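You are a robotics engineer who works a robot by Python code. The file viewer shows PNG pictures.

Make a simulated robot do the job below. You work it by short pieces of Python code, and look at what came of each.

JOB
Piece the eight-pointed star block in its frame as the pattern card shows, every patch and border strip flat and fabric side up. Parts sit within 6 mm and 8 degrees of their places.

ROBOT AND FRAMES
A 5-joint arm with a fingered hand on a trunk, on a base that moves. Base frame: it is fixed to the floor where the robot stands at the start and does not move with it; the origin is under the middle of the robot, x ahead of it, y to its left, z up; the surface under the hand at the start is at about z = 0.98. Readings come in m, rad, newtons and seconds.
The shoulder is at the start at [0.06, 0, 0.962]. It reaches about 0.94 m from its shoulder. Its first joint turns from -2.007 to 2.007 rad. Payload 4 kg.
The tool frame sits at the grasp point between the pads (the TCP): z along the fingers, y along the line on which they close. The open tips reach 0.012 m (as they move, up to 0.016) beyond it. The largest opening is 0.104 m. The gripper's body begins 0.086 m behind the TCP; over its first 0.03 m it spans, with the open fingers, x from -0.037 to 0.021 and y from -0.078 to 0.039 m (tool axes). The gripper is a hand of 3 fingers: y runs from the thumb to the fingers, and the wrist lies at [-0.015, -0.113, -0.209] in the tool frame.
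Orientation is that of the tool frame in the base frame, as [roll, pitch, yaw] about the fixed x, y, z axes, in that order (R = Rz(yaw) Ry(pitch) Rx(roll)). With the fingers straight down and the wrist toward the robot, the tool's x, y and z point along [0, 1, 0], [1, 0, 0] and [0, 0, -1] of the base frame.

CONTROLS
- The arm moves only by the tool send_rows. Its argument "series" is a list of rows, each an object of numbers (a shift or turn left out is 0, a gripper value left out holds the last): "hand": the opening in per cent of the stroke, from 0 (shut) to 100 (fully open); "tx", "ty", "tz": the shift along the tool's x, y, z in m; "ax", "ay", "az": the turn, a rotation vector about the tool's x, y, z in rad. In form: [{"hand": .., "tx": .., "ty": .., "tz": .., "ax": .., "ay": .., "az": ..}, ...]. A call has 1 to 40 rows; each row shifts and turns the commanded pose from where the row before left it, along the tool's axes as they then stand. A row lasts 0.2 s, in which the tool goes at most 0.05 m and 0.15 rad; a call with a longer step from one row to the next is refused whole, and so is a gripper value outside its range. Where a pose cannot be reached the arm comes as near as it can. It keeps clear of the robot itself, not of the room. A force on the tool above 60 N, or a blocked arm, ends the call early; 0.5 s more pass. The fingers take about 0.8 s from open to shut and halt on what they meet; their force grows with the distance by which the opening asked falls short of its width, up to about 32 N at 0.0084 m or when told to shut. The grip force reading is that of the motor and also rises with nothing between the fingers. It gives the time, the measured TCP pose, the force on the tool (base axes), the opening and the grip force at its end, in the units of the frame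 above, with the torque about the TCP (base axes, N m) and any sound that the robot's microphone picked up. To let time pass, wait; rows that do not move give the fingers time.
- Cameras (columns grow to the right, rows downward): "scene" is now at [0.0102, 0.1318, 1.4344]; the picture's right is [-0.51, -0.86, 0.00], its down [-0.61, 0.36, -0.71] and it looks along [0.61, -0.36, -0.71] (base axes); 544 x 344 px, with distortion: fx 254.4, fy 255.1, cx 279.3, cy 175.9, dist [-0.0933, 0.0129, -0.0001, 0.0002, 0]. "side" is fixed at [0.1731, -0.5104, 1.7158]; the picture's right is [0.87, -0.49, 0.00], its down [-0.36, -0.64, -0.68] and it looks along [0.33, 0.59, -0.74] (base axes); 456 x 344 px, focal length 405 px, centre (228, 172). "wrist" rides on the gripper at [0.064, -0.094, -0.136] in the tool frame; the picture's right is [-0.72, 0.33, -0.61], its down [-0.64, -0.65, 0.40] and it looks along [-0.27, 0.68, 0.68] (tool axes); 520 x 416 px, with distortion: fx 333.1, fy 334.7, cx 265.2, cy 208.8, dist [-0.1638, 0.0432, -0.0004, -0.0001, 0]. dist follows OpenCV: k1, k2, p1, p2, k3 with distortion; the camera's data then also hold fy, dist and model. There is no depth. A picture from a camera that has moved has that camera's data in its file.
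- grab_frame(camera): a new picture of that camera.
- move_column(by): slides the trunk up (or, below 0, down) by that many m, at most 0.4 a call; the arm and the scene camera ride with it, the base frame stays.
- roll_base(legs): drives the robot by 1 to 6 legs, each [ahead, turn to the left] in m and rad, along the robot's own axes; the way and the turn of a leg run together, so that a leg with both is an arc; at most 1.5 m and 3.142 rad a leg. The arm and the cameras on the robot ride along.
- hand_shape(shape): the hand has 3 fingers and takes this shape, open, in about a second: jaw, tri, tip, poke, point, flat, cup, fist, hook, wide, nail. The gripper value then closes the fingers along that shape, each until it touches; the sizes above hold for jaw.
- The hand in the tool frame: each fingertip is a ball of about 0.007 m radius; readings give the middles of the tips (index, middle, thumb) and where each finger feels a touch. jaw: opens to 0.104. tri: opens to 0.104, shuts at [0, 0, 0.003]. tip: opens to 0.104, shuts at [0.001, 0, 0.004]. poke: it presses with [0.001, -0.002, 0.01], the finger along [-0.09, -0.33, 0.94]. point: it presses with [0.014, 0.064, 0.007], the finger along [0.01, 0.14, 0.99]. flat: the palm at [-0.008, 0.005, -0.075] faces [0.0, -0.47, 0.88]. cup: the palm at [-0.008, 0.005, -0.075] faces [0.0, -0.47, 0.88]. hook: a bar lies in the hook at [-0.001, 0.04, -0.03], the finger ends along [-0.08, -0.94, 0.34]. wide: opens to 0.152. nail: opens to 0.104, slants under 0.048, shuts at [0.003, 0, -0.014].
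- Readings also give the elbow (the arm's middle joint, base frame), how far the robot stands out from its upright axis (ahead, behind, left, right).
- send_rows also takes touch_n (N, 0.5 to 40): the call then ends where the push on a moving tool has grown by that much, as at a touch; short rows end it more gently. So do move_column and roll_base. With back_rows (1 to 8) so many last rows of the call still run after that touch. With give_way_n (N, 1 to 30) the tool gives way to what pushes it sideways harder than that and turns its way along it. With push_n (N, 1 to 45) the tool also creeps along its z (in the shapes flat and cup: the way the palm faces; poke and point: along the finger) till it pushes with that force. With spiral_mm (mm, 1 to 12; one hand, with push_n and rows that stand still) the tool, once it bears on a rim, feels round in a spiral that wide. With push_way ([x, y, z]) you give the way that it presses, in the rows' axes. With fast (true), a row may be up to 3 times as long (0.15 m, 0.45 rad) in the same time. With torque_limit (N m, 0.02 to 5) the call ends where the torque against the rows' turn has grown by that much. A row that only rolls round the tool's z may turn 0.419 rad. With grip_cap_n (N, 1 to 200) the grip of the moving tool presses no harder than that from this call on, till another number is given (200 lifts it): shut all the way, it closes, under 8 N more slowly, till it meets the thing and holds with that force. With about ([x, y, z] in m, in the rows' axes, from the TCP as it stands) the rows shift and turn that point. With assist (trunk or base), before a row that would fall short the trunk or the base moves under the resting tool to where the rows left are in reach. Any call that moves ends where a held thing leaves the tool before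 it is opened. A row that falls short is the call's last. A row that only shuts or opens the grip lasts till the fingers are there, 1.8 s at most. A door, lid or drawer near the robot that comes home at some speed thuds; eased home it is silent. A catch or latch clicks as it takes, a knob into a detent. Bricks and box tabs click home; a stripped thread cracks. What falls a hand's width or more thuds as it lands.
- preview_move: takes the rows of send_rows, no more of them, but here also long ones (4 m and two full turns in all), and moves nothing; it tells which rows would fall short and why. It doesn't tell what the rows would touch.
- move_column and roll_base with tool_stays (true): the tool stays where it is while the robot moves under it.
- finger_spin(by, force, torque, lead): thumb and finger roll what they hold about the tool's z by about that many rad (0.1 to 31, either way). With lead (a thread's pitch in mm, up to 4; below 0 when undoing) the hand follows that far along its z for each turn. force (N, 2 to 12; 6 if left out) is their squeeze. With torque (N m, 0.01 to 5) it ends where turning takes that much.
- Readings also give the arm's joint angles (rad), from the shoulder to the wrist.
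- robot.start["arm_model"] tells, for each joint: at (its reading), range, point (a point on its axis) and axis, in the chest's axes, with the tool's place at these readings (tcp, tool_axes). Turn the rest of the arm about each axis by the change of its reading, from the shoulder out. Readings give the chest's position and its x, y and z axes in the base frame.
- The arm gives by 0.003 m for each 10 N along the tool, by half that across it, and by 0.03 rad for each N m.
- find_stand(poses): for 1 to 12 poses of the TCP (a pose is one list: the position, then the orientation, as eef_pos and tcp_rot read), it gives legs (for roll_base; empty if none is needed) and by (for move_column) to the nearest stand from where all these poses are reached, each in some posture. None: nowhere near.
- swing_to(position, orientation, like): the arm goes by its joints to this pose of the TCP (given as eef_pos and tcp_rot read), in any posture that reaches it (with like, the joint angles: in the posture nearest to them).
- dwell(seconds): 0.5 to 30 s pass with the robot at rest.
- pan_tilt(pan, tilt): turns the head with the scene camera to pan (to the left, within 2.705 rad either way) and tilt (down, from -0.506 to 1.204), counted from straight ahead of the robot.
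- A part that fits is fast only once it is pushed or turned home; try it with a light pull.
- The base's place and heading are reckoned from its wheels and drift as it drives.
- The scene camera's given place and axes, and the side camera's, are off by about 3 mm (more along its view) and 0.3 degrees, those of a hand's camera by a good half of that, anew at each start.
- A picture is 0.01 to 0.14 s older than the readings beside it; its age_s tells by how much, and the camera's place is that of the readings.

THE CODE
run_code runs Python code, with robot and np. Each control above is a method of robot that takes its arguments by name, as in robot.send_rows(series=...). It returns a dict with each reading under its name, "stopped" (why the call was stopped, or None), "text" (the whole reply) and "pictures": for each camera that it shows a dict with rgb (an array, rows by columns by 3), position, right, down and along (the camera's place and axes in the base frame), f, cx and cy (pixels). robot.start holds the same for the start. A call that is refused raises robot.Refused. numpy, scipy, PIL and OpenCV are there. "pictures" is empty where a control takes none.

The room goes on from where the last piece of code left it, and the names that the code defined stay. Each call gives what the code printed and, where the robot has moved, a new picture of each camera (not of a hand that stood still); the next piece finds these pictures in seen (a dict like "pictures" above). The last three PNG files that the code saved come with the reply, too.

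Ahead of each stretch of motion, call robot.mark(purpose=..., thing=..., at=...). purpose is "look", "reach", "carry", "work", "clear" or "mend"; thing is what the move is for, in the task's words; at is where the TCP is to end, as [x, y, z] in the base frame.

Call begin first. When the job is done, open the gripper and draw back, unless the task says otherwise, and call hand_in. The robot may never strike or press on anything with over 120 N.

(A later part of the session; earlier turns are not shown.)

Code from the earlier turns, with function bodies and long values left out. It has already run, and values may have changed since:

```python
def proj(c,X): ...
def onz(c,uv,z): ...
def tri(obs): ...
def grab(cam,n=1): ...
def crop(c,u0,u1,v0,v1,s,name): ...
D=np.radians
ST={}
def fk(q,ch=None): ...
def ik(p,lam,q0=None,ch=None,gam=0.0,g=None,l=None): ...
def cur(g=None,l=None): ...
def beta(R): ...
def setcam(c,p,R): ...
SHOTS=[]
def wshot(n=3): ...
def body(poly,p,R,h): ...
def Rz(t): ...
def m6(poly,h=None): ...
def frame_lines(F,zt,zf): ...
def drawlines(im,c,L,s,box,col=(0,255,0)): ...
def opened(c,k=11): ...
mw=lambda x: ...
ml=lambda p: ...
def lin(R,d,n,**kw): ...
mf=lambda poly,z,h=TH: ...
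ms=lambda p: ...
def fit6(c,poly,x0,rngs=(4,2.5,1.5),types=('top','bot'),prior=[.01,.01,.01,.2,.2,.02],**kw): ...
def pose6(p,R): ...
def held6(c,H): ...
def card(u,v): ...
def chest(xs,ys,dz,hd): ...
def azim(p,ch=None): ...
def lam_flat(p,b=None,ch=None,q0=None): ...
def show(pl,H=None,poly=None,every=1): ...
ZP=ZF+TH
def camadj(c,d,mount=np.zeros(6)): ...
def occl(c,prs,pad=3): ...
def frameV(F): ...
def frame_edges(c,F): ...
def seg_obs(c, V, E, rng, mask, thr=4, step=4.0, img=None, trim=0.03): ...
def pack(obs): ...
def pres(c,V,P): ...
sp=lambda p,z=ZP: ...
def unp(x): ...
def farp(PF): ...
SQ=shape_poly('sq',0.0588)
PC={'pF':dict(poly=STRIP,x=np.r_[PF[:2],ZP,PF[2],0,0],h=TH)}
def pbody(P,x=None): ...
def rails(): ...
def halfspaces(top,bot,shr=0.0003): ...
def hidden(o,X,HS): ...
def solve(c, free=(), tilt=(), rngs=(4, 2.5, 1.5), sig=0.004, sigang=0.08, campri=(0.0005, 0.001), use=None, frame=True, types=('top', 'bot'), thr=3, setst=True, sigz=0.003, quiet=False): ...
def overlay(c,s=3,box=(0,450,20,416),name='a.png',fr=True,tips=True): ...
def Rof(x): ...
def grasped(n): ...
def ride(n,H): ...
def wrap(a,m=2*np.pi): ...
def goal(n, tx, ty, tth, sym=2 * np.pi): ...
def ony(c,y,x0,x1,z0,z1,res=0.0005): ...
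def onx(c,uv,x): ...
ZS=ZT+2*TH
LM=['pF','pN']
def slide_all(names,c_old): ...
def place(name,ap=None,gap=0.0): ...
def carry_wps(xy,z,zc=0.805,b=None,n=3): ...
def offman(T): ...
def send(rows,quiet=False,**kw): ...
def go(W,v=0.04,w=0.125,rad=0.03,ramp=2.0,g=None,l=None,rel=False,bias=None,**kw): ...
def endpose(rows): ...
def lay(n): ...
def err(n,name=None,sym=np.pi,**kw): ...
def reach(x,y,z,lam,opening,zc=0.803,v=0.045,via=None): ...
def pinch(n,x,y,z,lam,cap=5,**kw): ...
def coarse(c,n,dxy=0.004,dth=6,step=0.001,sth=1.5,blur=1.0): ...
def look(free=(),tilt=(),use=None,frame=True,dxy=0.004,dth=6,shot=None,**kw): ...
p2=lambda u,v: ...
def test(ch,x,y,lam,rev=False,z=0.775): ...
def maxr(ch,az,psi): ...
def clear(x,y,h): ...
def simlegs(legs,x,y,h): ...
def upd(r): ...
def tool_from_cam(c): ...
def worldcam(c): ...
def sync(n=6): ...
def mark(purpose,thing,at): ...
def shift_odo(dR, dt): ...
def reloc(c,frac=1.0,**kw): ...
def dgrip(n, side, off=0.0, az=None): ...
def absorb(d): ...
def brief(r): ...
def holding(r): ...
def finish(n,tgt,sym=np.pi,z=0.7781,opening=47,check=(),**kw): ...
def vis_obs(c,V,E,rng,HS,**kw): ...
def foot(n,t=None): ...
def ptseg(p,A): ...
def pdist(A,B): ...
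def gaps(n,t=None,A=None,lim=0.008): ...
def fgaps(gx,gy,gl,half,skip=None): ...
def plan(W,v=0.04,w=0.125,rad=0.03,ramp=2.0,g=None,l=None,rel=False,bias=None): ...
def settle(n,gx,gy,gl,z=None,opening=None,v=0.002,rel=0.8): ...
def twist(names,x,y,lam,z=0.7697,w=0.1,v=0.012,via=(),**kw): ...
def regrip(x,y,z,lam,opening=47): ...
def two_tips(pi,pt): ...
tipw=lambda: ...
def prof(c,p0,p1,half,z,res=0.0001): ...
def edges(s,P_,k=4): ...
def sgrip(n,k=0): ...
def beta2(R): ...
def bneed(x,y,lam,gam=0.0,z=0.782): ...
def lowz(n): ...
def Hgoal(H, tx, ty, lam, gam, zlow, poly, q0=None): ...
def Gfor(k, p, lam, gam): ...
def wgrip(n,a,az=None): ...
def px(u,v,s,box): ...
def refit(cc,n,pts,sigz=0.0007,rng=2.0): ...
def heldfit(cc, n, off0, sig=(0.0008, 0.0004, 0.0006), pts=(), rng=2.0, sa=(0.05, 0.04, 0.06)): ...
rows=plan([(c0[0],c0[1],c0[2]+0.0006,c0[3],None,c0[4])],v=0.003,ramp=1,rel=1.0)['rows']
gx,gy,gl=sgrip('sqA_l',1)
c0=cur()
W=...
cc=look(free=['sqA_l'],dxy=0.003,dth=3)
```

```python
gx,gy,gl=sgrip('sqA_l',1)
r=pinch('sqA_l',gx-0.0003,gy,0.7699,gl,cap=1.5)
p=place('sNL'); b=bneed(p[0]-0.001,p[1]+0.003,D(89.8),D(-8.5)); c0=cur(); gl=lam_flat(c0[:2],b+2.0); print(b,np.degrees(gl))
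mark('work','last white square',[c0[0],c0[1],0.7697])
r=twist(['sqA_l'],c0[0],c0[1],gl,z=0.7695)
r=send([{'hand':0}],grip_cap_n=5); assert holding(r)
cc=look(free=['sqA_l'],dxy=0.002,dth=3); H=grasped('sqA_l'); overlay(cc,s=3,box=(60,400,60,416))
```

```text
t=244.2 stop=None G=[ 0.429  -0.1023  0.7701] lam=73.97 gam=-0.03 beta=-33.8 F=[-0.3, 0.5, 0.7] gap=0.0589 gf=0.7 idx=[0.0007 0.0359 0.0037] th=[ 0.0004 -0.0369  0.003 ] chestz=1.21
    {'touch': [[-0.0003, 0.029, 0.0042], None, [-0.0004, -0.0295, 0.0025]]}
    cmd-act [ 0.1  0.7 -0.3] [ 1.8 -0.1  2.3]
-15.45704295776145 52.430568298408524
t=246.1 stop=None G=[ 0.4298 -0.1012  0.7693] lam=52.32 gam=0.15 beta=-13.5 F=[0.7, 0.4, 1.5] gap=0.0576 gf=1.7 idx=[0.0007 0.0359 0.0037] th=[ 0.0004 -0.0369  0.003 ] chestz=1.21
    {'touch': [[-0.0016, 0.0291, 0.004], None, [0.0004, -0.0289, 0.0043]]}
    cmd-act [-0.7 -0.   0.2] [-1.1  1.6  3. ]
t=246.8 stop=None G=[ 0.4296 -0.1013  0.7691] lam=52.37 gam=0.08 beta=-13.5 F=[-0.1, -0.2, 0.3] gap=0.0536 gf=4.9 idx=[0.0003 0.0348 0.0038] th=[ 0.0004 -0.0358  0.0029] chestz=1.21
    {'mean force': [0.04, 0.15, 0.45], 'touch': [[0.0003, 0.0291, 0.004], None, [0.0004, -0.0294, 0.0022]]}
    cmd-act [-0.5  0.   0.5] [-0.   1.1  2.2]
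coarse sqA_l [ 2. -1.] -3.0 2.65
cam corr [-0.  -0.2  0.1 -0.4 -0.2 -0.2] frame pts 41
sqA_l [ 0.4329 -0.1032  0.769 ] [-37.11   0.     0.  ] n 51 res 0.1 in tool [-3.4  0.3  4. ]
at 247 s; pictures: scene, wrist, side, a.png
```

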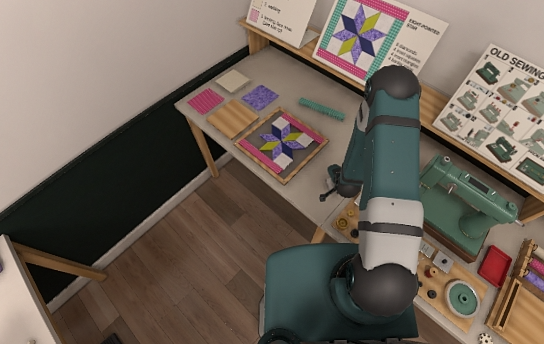

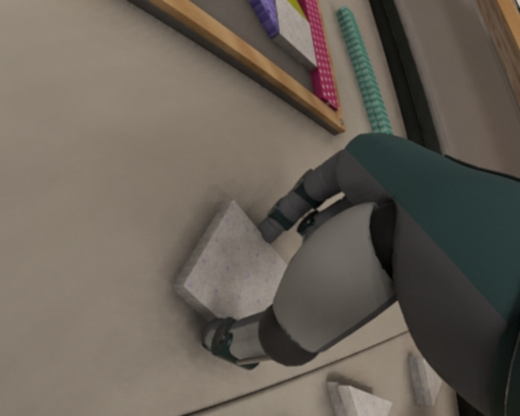

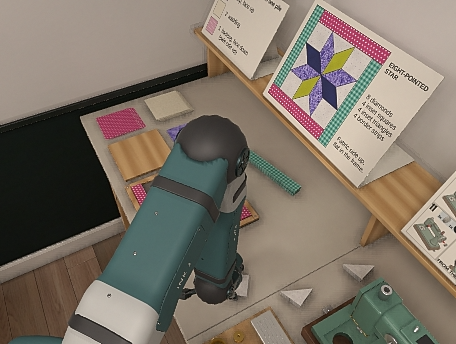

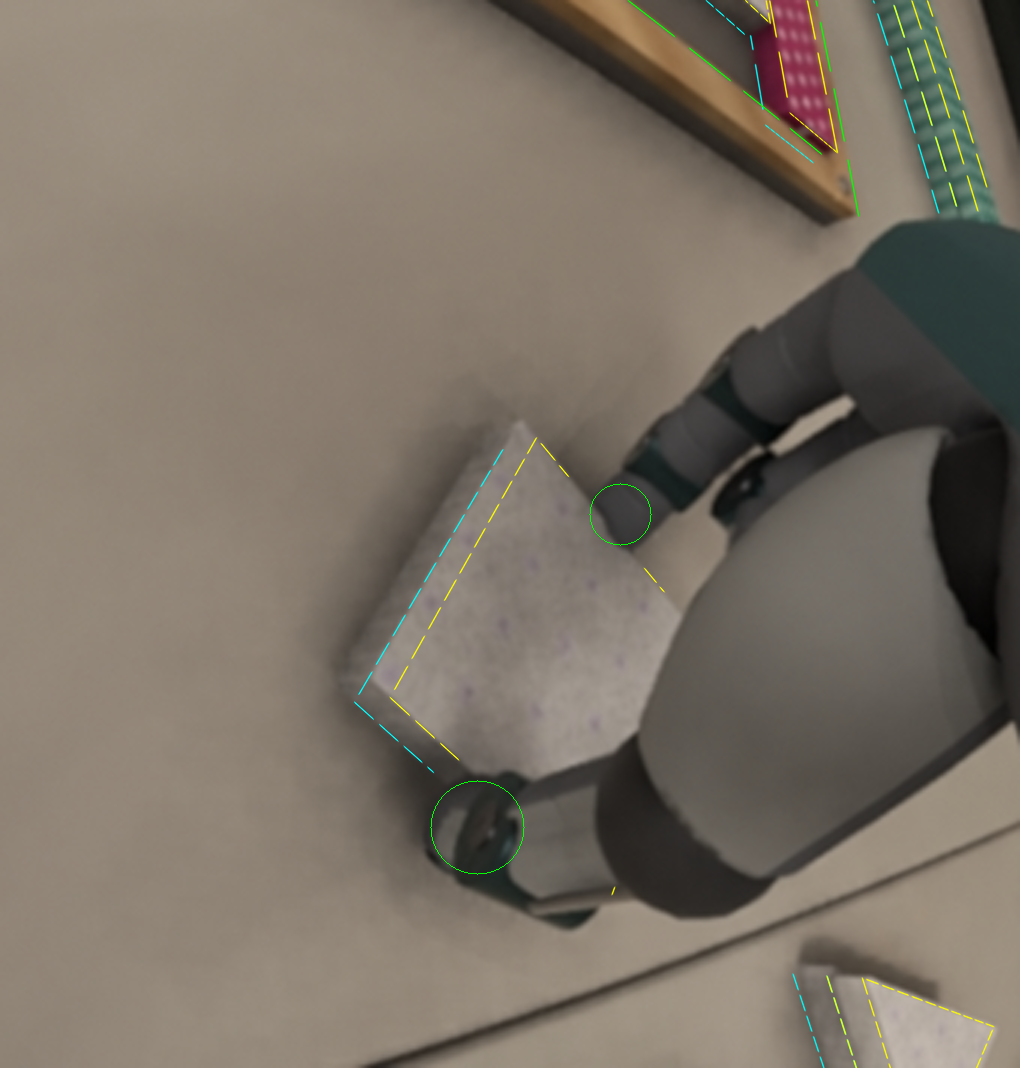

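```python
c0=cur(); PC['sqA_l']['x'][[0,1,3]]=[c0[0]-0.0002,c0[1],D(-37.4)]; PC['sqA_l']['types']=('top','bot')
cc=look(free=['sqA_l'],dxy=0,shot=SHOTS[-1]); H=grasped('sqA_l'); overlay(cc,s=3,box=(60,400,60,416),name='b.png')
def offof(n):
    y=ST['R'][:,1]; h=np.cross([0,0,1.],y); h/=np.linalg.norm(h); return np.array([h,y,np.cross(y,h)])@(PC[n]['x'][:3]-cur()[:3])
OFF=offof('sqA_l'); print(OFF*1000); assert abs(OFF[0])<0.002
la,ga=D(89.4),D(-8.5)
g,bot=Hgoal(H,0.3661,0.2690,la,ga,0.780,SQ); print(g,bot.round(4).tolist(),gaps('sqA_l',A=bot[:,:2]))
c0=cur(); mark('carry','last white square',[g[0],g[1],0.782]); mid=(c0[:2]+g[:2])/2
W=[(c0[0],c0[1],0.805,c0[3]),(*mid,0.806,lam_flat(mid),None,D(-2)),(g[0],g[1],0.806,la,None,ga),(*g,la,None,ga)]
pl=plan(W,v=0.04,rad=0.012); show(pl,H,SQ,2)
r=send(pl['rows']); PC['sNL']=PC.pop('sqA_l')
c=wshot(6); cc=solve(c,use=LM,rngs=(2.5,1.5),thr=2); ride('sNL',H); heldfit(cc,'sNL',OFF,rng=4,sa=(0.05,0.04,0.15))
overlay(cc,box=(0,450,0,416)); print(pbody(PC['sNL'])[1].round(4)); print(gaps('sNL',A=pbody(PC['sNL'])[1][:,:2]))
```

```text
cam corr [-0.  -0.3  0.2 -0.4 -0.1 -0.2] frame pts 41
sqA_l [ 0.4292 -0.1004  0.769 ] [-37.39   0.     0.  ] n 58 res 0.13 in tool [1.1 0.2 3. ]
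[ 1.04242931  0.62311397 -0.23704287]
[0.36687508 0.2697555  0.7944827 ] [[0.3957, 0.298, 0.7817], [0.3369, 0.2981, 0.78], [0.3365, 0.24, 0.7888], [0.3953, 0.2399, 0.7905]] {'pN': 0.7, 'D6': 3.1, 'D5': 1.0}
[ 0.4296 -0.1016  0.7787] lam=52.4 b=-13.4 low=0.7694
[ 0.4222 -0.0578  0.8052] lam=56.8 b=-12.7 low=0.7953
[0.4096 0.0169 0.8056] lam=64.4 b=-12.3 low=0.7951
[0.397  0.0916 0.806 ] lam=71.9 b=-12.9 low=0.7952
[0.3844 0.1662 0.806 ] lam=79.2 b=-13.6 low=0.7942
[0.3718 0.2409 0.806 ] lam=86.6 b=-14.8 low=0.7923
[0.3669 0.2698 0.7945] lam=89.4 b=-15.4 low=0.7800
t=249.9 stop=None G=[0.3668 0.27   0.7937] lam=89.39 gam=-8.77 beta=-15.3 F=[0.3, 0.2, -1.2] gap=0.054 gf=4.8 idx=[0.0003 0.0348 0.0038] th=[-0.0012 -0.0359  0.003 ] chestz=1.21
    {'touch': [[0.0007, 0.0296, 0.0037], None, [-0.0001, -0.0299, 0.0035]]}
    cmd-act [0.3 1.  1.2] [ 4.7 -1.   0.4]
cam corr [ 0.7  0.1  0.9  0.2 -0.1 -1.1] frame pts 84
sNL [0.367  0.2704 0.7942] [ 0.57 -8.91 -1.76] n 104 res 0.06 offset [ 0.5  0.4 -0.3]
[[0.3964 0.2984 0.7816]
 [0.3376 0.2977 0.7799]
 [0.3381 0.2396 0.789 ]
 [0.3968 0.2403 0.7907]]
{'pN': 1.6, 'D6': 3.5, 'D5': -0.2}
at 250 s; pictures: scene, wrist, side, b.png, a.png
```

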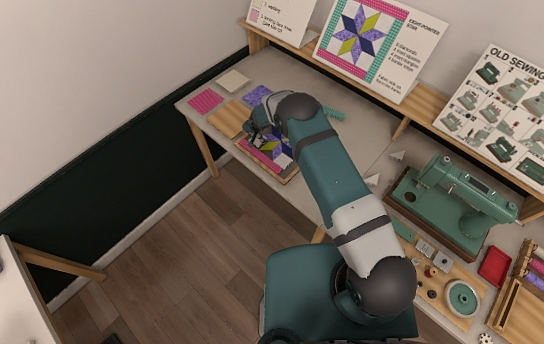

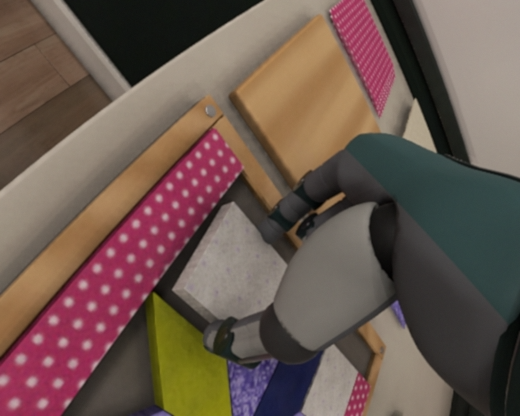

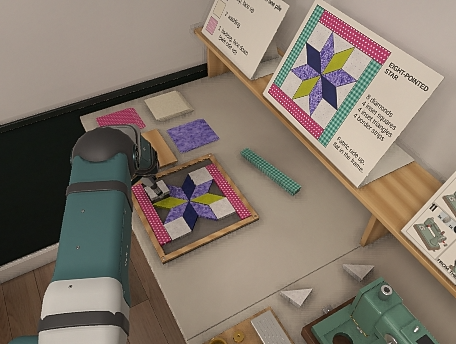

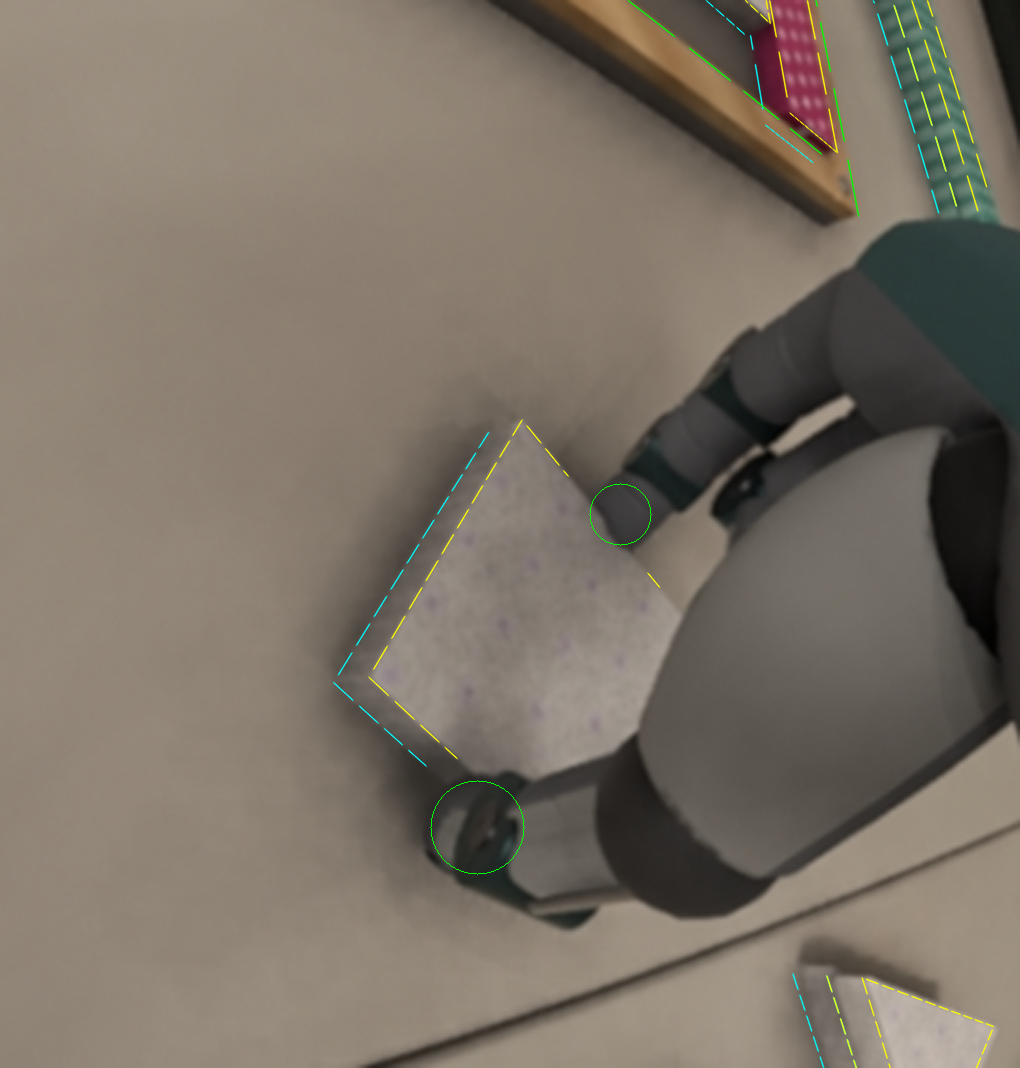

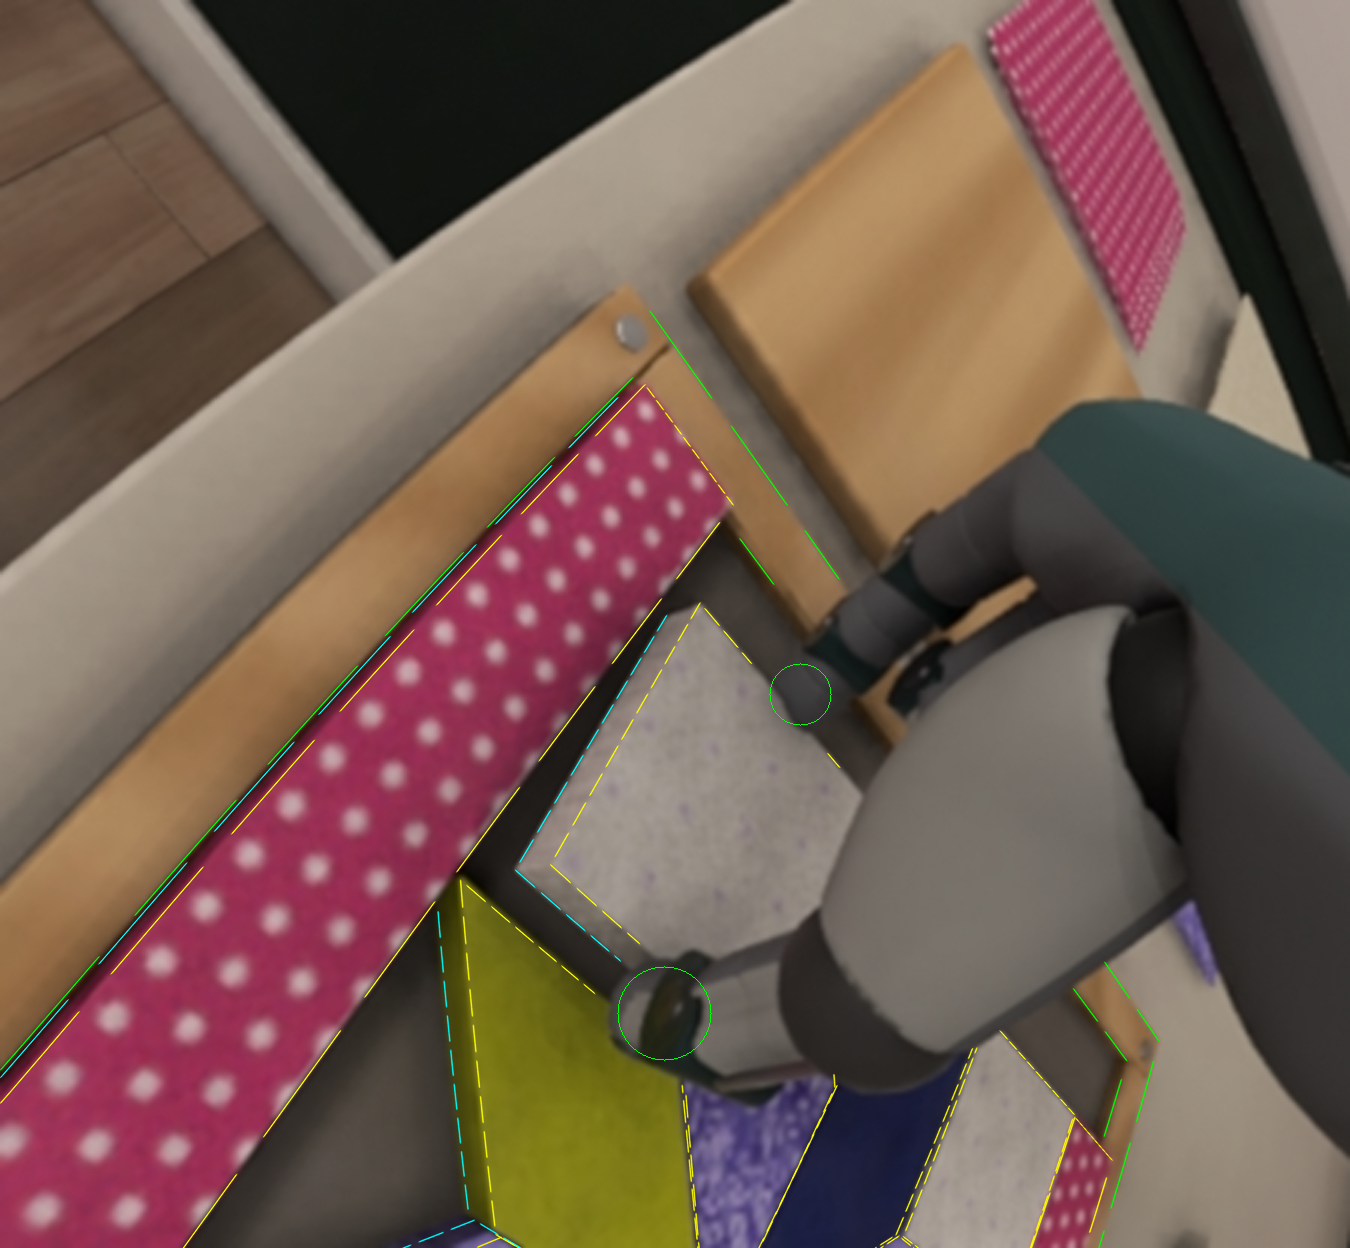

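```python
H=grasped('sNL'); c0=cur()
g,bot=Hgoal(H,0.3662,0.2686,D(88.8),ga,0.7693,SQ); print(g,bot.round(4).tolist(),gaps('sNL',A=bot[:,:2]))
r=go([(g[0],g[1],c0[2]-0.002,D(88.8),None,ga),(*g,D(88.8),None,ga)],v=0.0035,rad=0.001,ramp=1,rel=1.0)
c=wshot(6); cc=solve(c,use=LM,rngs=(2.5,1.5),thr=2); ride('sNL',H); heldfit(cc,'sNL',OFF,rng=3,sa=(0.05,0.04,0.15))
overlay(cc,s=5,box=(130,320,160,360)); print(pbody(PC['sNL'])[1].round(4)); print(gaps('sNL',A=pbody(PC['sNL'])[1][:,:2]),tipw().round(4))
```

```text
[0.3665143  0.26957836 0.7836859 ] [[0.3956, 0.2977, 0.7706], [0.3369, 0.2976, 0.7693], [0.3368, 0.2395, 0.7782], [0.3955, 0.2396, 0.7795]] {'pN': 0.9, 'D6': 2.8, 'D5': 1.0}
t=251.3 stop=None G=[0.3654 0.2691 0.7826] lam=88.88 gam=-8.51 beta=-15.0 F=[0.2, -0.3, -0.2] gap=0.054 gf=5.3 idx=[0.0003 0.0348 0.0038] th=[-0.0012 -0.0359  0.003 ] chestz=1.21
    {'touch': [[-0.0002, 0.029, 0.0039], None, [-0.0009, -0.0294, 0.0032]]}
    cmd-act [0.7 1.4 1.3] [ 4.7  0.2 -0.2]
cam corr [ 0.8  0.2  0.7  0.1  0.8 -1.2] frame pts 88
sNL [0.3658 0.2697 0.7829] [-0.03 -8.64 -1.52] n 81 res 0.07 offset [ 0.4  0.4 -0.3]
[[0.3955 0.2975 0.7704]
 [0.3367 0.2974 0.7689]
 [0.3366 0.2393 0.7777]
 [0.3953 0.2394 0.7792]]
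{'pN': 0.7, 'D6': 2.6, 'D5': 1.2} [[0.3668 0.3041 0.7773]
 [0.3596 0.276  0.843 ]
 [0.3666 0.2343 0.7889]]
at 251 s; pictures: scene, wrist, side, a.png
```

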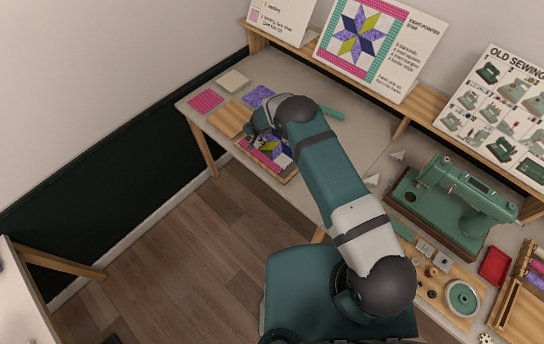

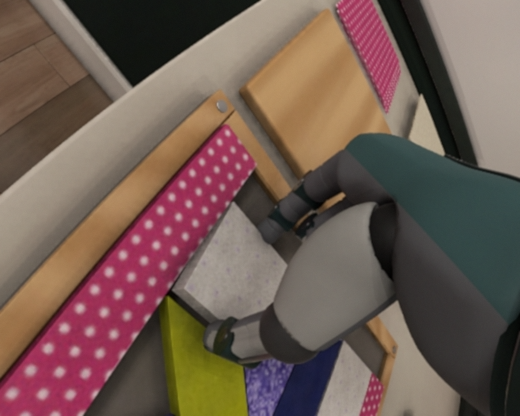

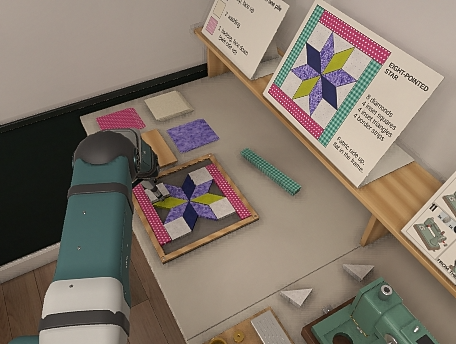

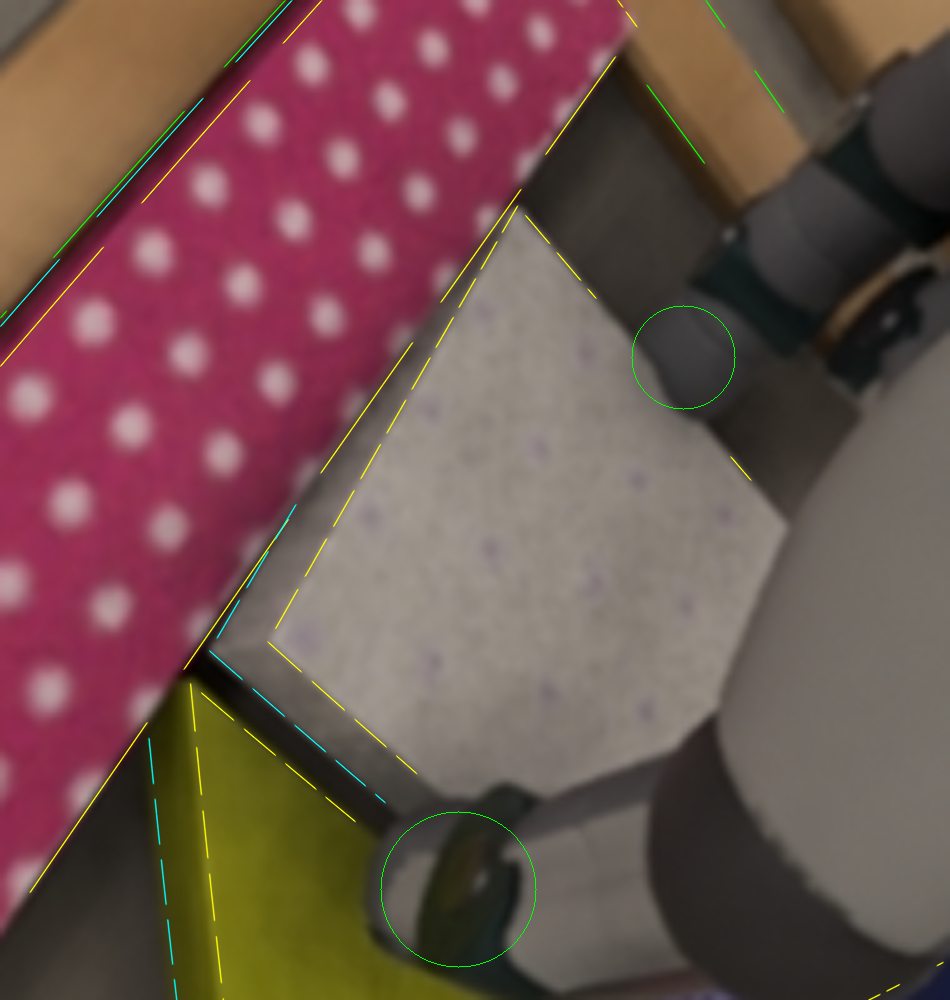

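```python
r=send([{'hand':60}])
PC['sNL']['x'][:]=[0.3660,0.2678,ZP,0,0,0]
cc=look(free=['sNL'],dxy=0.001,dth=1.5); gp=gaps('sNL'); print(gp,tipw().round(4)); overlay(cc,s=5,box=(130,320,160,360))
```

```text
t=252.4 stop=None G=[0.3655 0.269  0.7828] lam=88.87 gam=-8.47 beta=-15.0 F=[0.2, -0.3, 0.0] gap=0.0649 gf=0.0 idx=[0.0002 0.0381 0.0032] th=[ 0.0006 -0.0384  0.0033] chestz=1.21
    {'mean force': [-0.13, 0.12, 0.17]}
    cmd-act [0.6 1.5 1.1] [ 4.   0.3 -0. ]
coarse sNL [-1.  0.] 0.0 5.25
cam corr [ 0.6 -0.2  0.6  0.2  1.2 -1.1] frame pts 87
sNL [0.365 0.268 0.777] [-0.54  0.    0.  ] n 34 res 0.35 in tool [ 2.6 -0.2  9. ]
{'pN': -0.5, 'D6': 1.6, 'D5': 2.0} [[0.3667 0.3068 0.7775]
 [0.3608 0.2738 0.8379]
 [0.3648 0.2311 0.7885]]
at 252 s; pictures: scene, wrist, side, a.png
```

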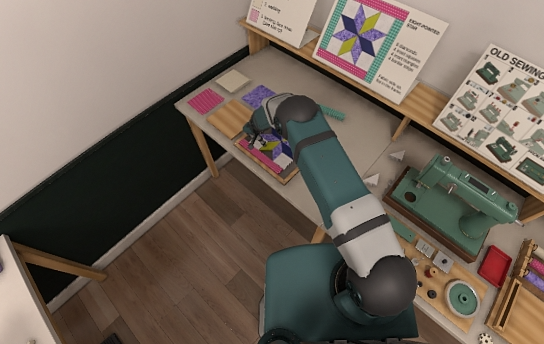

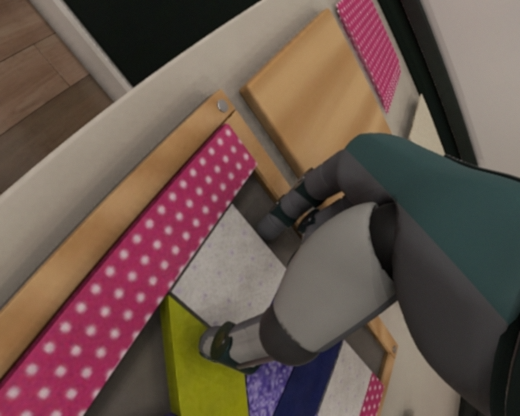

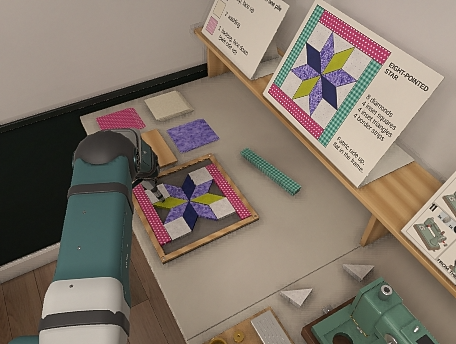

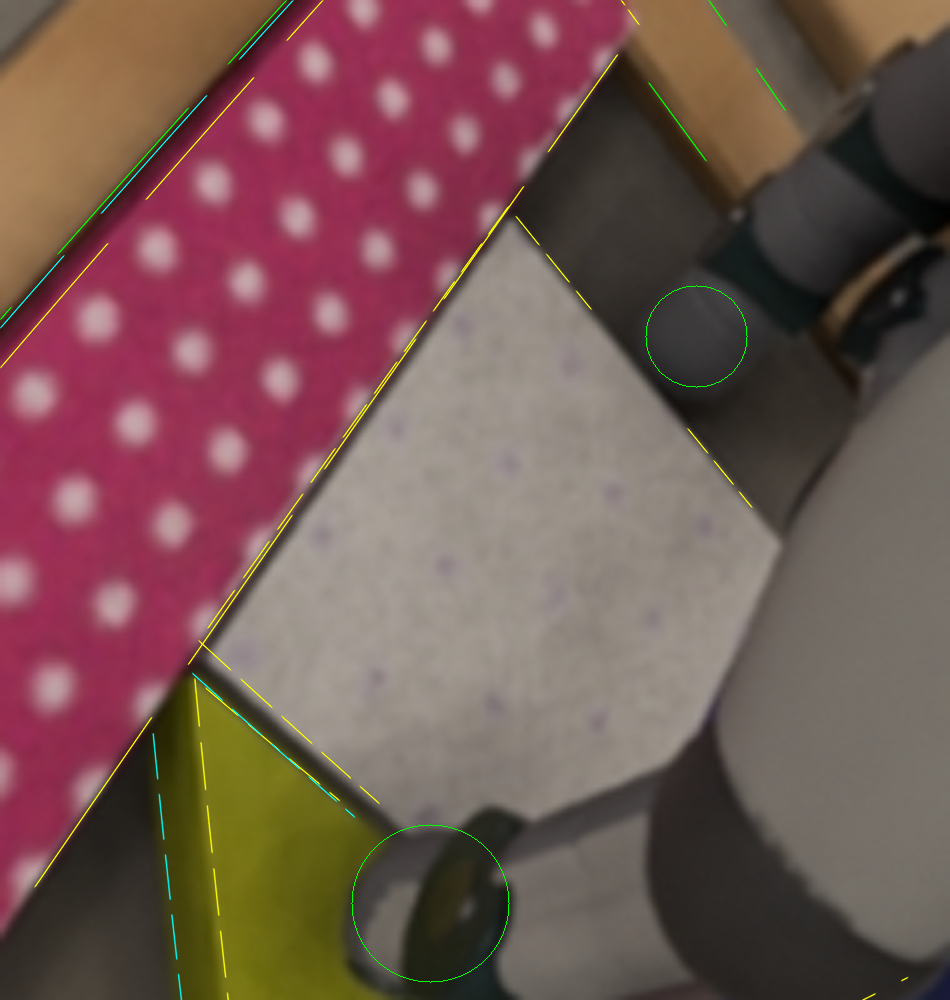

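```python
c0=cur(); mark('work','last white square',[c0[0],c0[1]-0.005,c0[2]])
r=go([(c0[0]+0.0005,c0[1]-0.0050,c0[2]+0.0003,c0[3],None,c0[4])],v=0.0025,ramp=1,rel=1.0)
PC['sNL']['x'][:]=[0.3664,0.2666,ZP,0,0,0]
cc=look(free=['sNL'],dxy=0); print(gaps('sNL'),tipw().round(4)); overlay(cc,s=5,box=(130,320,160,360)); LM.append('sNL')
SD=grab('side',8); SC=worldcam(grab('scene',8))
crop(SD,260,456,190,344,6,'b.png'); crop(SC,340,500,110,240,7,'c.png')
```

```text
t=253.4 stop=None G=[0.367  0.2648 0.7832] lam=88.80 gam=-8.43 beta=-15.2 F=[-0.6, 0.4, 0.3] gap=0.0654 gf=0.1 idx=[0.0002 0.0381 0.0032] th=[ 0.0006 -0.0384  0.0033] chestz=1.21
    {'touch': [[0.0021, 0.0415, 0.0111], None, None]}
    cmd-act [-0.4  0.7  1.1] [3.3 0.2 1.3]
cam corr [ 0.7  0.2  0.2  0.   1.4 -1.2] frame pts 88
sNL [0.3664 0.2677 0.777 ] [0.12 0.   0.  ] n 16 res 0.04 in tool [2.8 3.1 8.4]
{'pN': 0.9, 'D6': 1.5, 'D5': 0.8} [[0.3684 0.3031 0.7775]
 [0.363  0.2692 0.8348]
 [0.3664 0.2274 0.7885]]
at 253 s; pictures: scene, wrist, side, a.png, b.png, c.png
```

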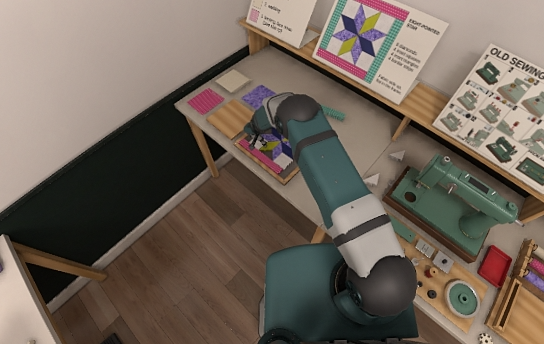

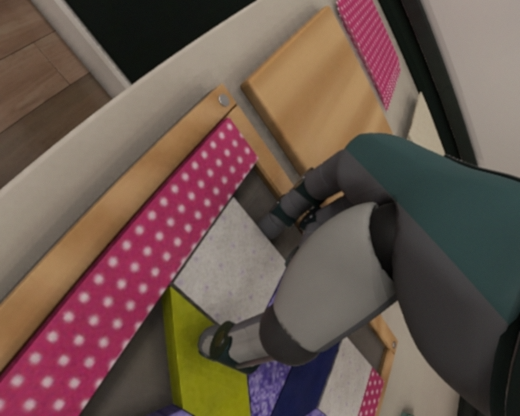

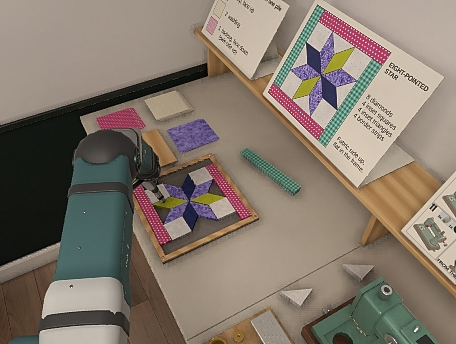

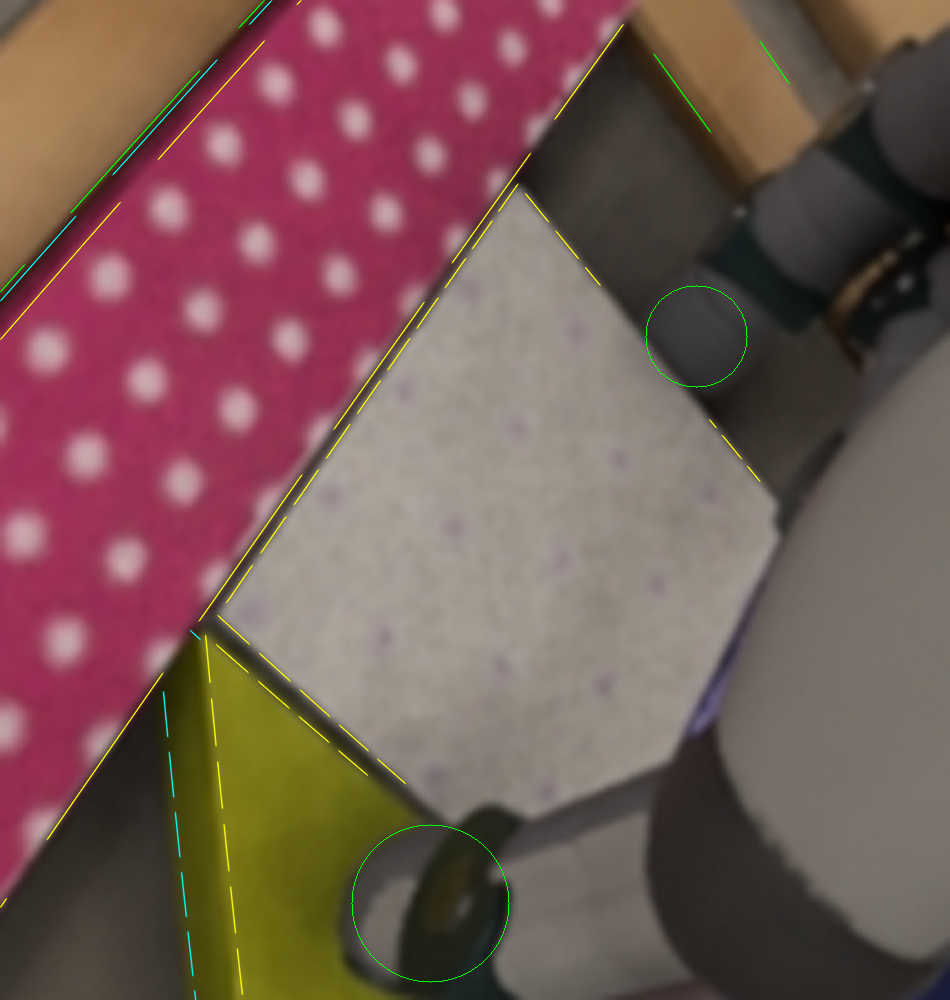

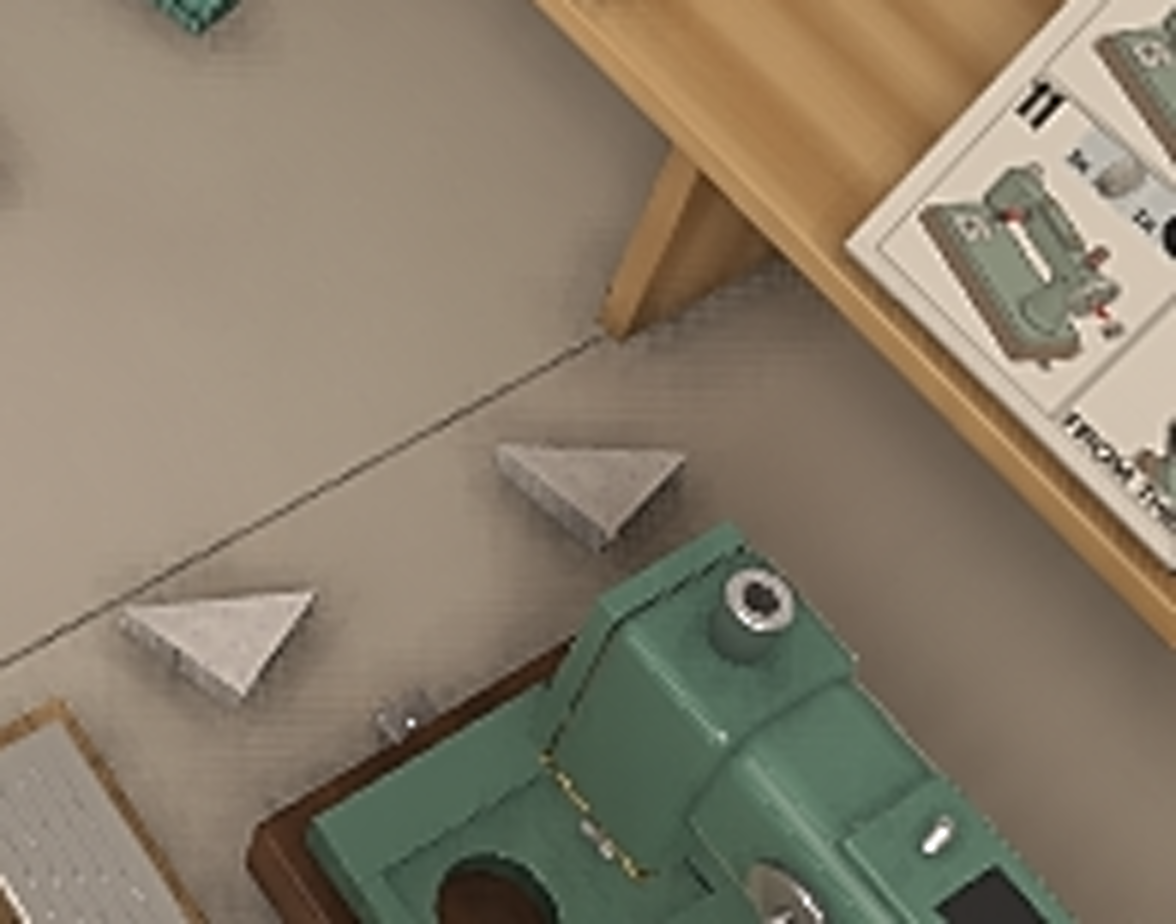

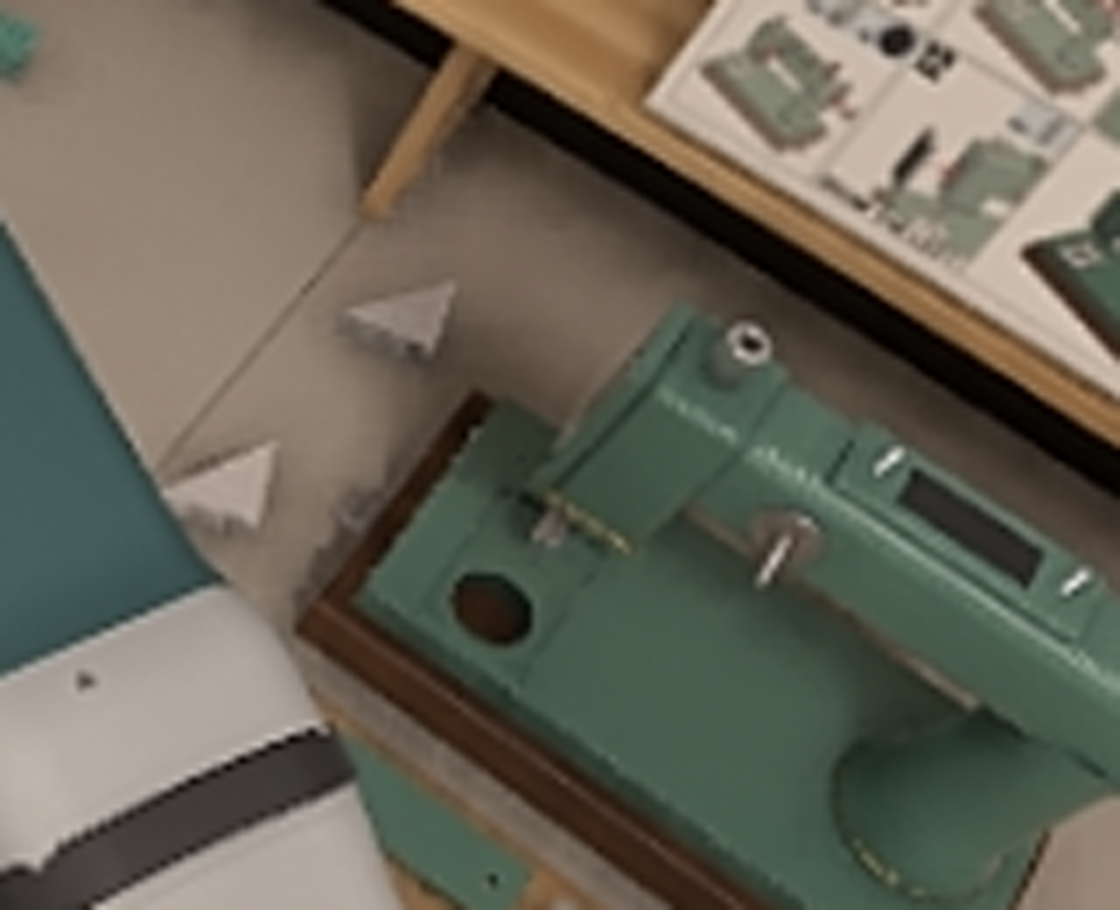

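```python
b1=(260,456,190,344); b2=(340,500,110,240)
for nm,a,b in(('head far-left top',(728,522),(686,305)),('screw',(760,598),(748,343)),('head near-left bottom',(535,715),(530,480)),('post foot',(615,338),(372,217)),('base near-left',(255,835),(300,622)),('latch',(405,715),(357,510)),('tri2 P',(686,453),(457,281)),('tri2 M',(497,444),(344,310)),('tri2 apex',(612,535),(440,345)),('tri1 P',(317,590),(278,440)),('tri1 apex',(243,692),(260,520))):
    print(nm,tri([(SD,px(*a,6,b1)),(SC,px(*b,7,b2))]))
print(onz(SD,[px(686,453,6,b1),px(497,444,6,b1),px(612,535,6,b1),px(317,590,6,b1),px(118,608,6,b1),px(243,692,6,b1)],ZS).round(4))
print(foot('tri2_t').round(4),foot('tri1_t').round(4))
print(robot.start['arm_model'])
```

```text
head far-left top (array([ 0.6106942 , -0.32507675,  1.01193135]), [array([ 0.04, -0.39]), array([0.02, 0.23])])
screw (array([ 0.58883355, -0.3536428 ,  1.03277989]), [array([ 0.07, -0.74]), array([0.04, 0.42])])
head near-left bottom (array([ 0.56592788, -0.32034954,  0.90399078]), [array([-0.06,  0.44]), array([-0.03, -0.25])])
post foot (array([ 0.78417179, -0.16582713,  0.76770913]), [array([ 0.1 , -0.96]), array([0.05, 0.58])])
base near-left (array([ 0.5012167 , -0.27497468,  0.77529492]), [array([-0.1 ,  0.61]), array([-0.04, -0.35])])
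latch (array([ 0.5829353 , -0.26431577,  0.77697283]), [array([ 0.01, -0.09]), array([0.01, 0.05])])
tri2 P (array([ 0.75830105, -0.23210904,  0.78788315]), [array([ 0.09, -0.84]), array([0.04, 0.5 ])])
tri2 M (array([ 0.68996374, -0.18963431,  0.78814071]), [array([ 0.09, -0.71]), array([0.04, 0.43])])
tri2 apex (array([ 0.7010243 , -0.24744591,  0.79484557]), [array([ 0.12, -1.15]), array([0.07, 0.67])])
tri1 P (array([ 0.58019241, -0.20703426,  0.79084351]), [array([ 0.11, -0.79]), array([0.05, 0.47])])
tri1 apex (array([ 0.52901858, -0.22683971,  0.78863822]), [array([ 0.14, -0.96]), array([0.07, 0.56])])
[[ 0.7626 -0.2309  0.778 ]
 [ 0.6941 -0.1877  0.778 ]
 [ 0.7082 -0.2449  0.778 ]
 [ 0.5843 -0.2044  0.778 ]
 [ 0.5077 -0.1708  0.778 ]
 [ 0.5314 -0.2254  0.778 ]]
[[ 0.71   -0.2485]
 [ 0.7666 -0.2347]
 [ 0.6962 -0.1918]] [[ 0.5329 -0.2296]
 [ 0.5871 -0.208 ]
 [ 0.5113 -0.1754]]
{'at': [-0.00454, 0.36233, 0.0, 1.41878, -0.00017, 0.71471, 0.00367], 'range': [[-1.95477, 1.95477], [-0.31416, 2.70526], [0.0, 0.0], [0.03491, 2.56563], [0.0, 0.0], [-2.00713, 2.00713], [-3.00197, 3.00197]], 'point': [[0.06, -0.0001, -0.0999], [0.06, -0.0001, 0.0001], [0.096, 0.0001, 0.0953], [0.2152, 0.0006, 0.3042], [0.334, 0.0011, 0.317], [0.5698, 0.0022, 0.2667], [0.6119, 0.0024, 0.2108]], 'axis': [[0.0, 0.0001, -1.0], [-0.0045, 1.0, 0.0001], [0.0, 0.0, 0.0], [-0.0045, 1.0, 0.0001], [0.0, 0.0, 0.0], [-0.0045, 1.0, 0.0001], [0.6019, 0.0028, -0.7986]], 'slides': [False, False, False, False, False, False, False], 'tcp': [0.6833, 0.018, 0.0576], 'tool_axes': [[-0.0016, 1.0, 0.0023], [1.0, 0.0016, 0.0001], [0.0001, 0.0023, -1.0]]}
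at 253 s; pictures: none, as the robot has not moved
```

```python
def tgrip(n,side,s=0.0406):
    # side=-1: wedge at corner M (line apex-22.5), +1: corner P (line apex+22.5); s = distance of G from that corner along its bisector
    x=PC[n]['x']; a=x[3]; dr=lambda t:np.array([np.cos(t),np.sin(t)])
    cor=x[:2]-0.01374*dr(a)+0.04122*dr(a+side*np.pi/2); g=cor+s*dr(a-side*D(67.5)); az=azim(g)
    return g[0],g[1],az+wrap(a+side*D(22.5)-az,np.pi)
for n,d in(('tri2',[-0.002,0.003]),('tri1',[-0.002,0.004])):
    for s_ in('_t','_l'): PC[n+s_]['x'][:2]+=d
gx,gy,gl=tgrip('tri2_t',-1); print(gx,gy,np.degrees(gl))
WR=np.array([-0.0155,-0.113,-0.209])
for d in(0,5,10):
    q,e=ik(np.array([gx,gy,0.770]),gl+D(d),np.array([0.5,1.1,1.6,-0.3,-0.5])); t,R=fk(q); print(d,q.round(2),e.round(5),round(beta(R),1),'wrist',(t+R@WR).round(3),'cam',(t+R@[0.064,-0.094,-0.136]).round(3))
t,R=ST['p'],ST['R']; w=t+R@WR; print(w,proj(SD,w),np.linalg.norm(w-SD['position']),proj(SC,w),np.linalg.norm(w-SC['position']))
crop(SD,40,200,100,260,6,'a.png'); crop(SC,230,370,80,200,7,'b.png')
```

```text
0.7181626189411267 -0.22159860701205392 36.211787817801266
0 [ 0.53  1.25  1.45 -0.29 -0.55] 0.0 -20.2 wrist [ 0.593 -0.241  0.974] cam [ 0.579 -0.19   0.878]
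5 [ 0.53  1.26  1.48 -0.35 -0.66] 0.0 -24.9 wrist [ 0.584 -0.239  0.969] cam [ 0.571 -0.196  0.869]
10 [ 0.52  1.26  1.51 -0.44 -0.77] 0.0 -30.3 wrist [ 0.573 -0.238  0.961] cam [ 0.563 -0.202  0.858]
[0.32625139 0.18513608 1.0064897 ] [[143.72600776 162.14910193]] 1.0051601289815197 [[262.45325913 121.55636447]] 0.8834869913137212
at 253 s; pictures: a.png, b.png
```

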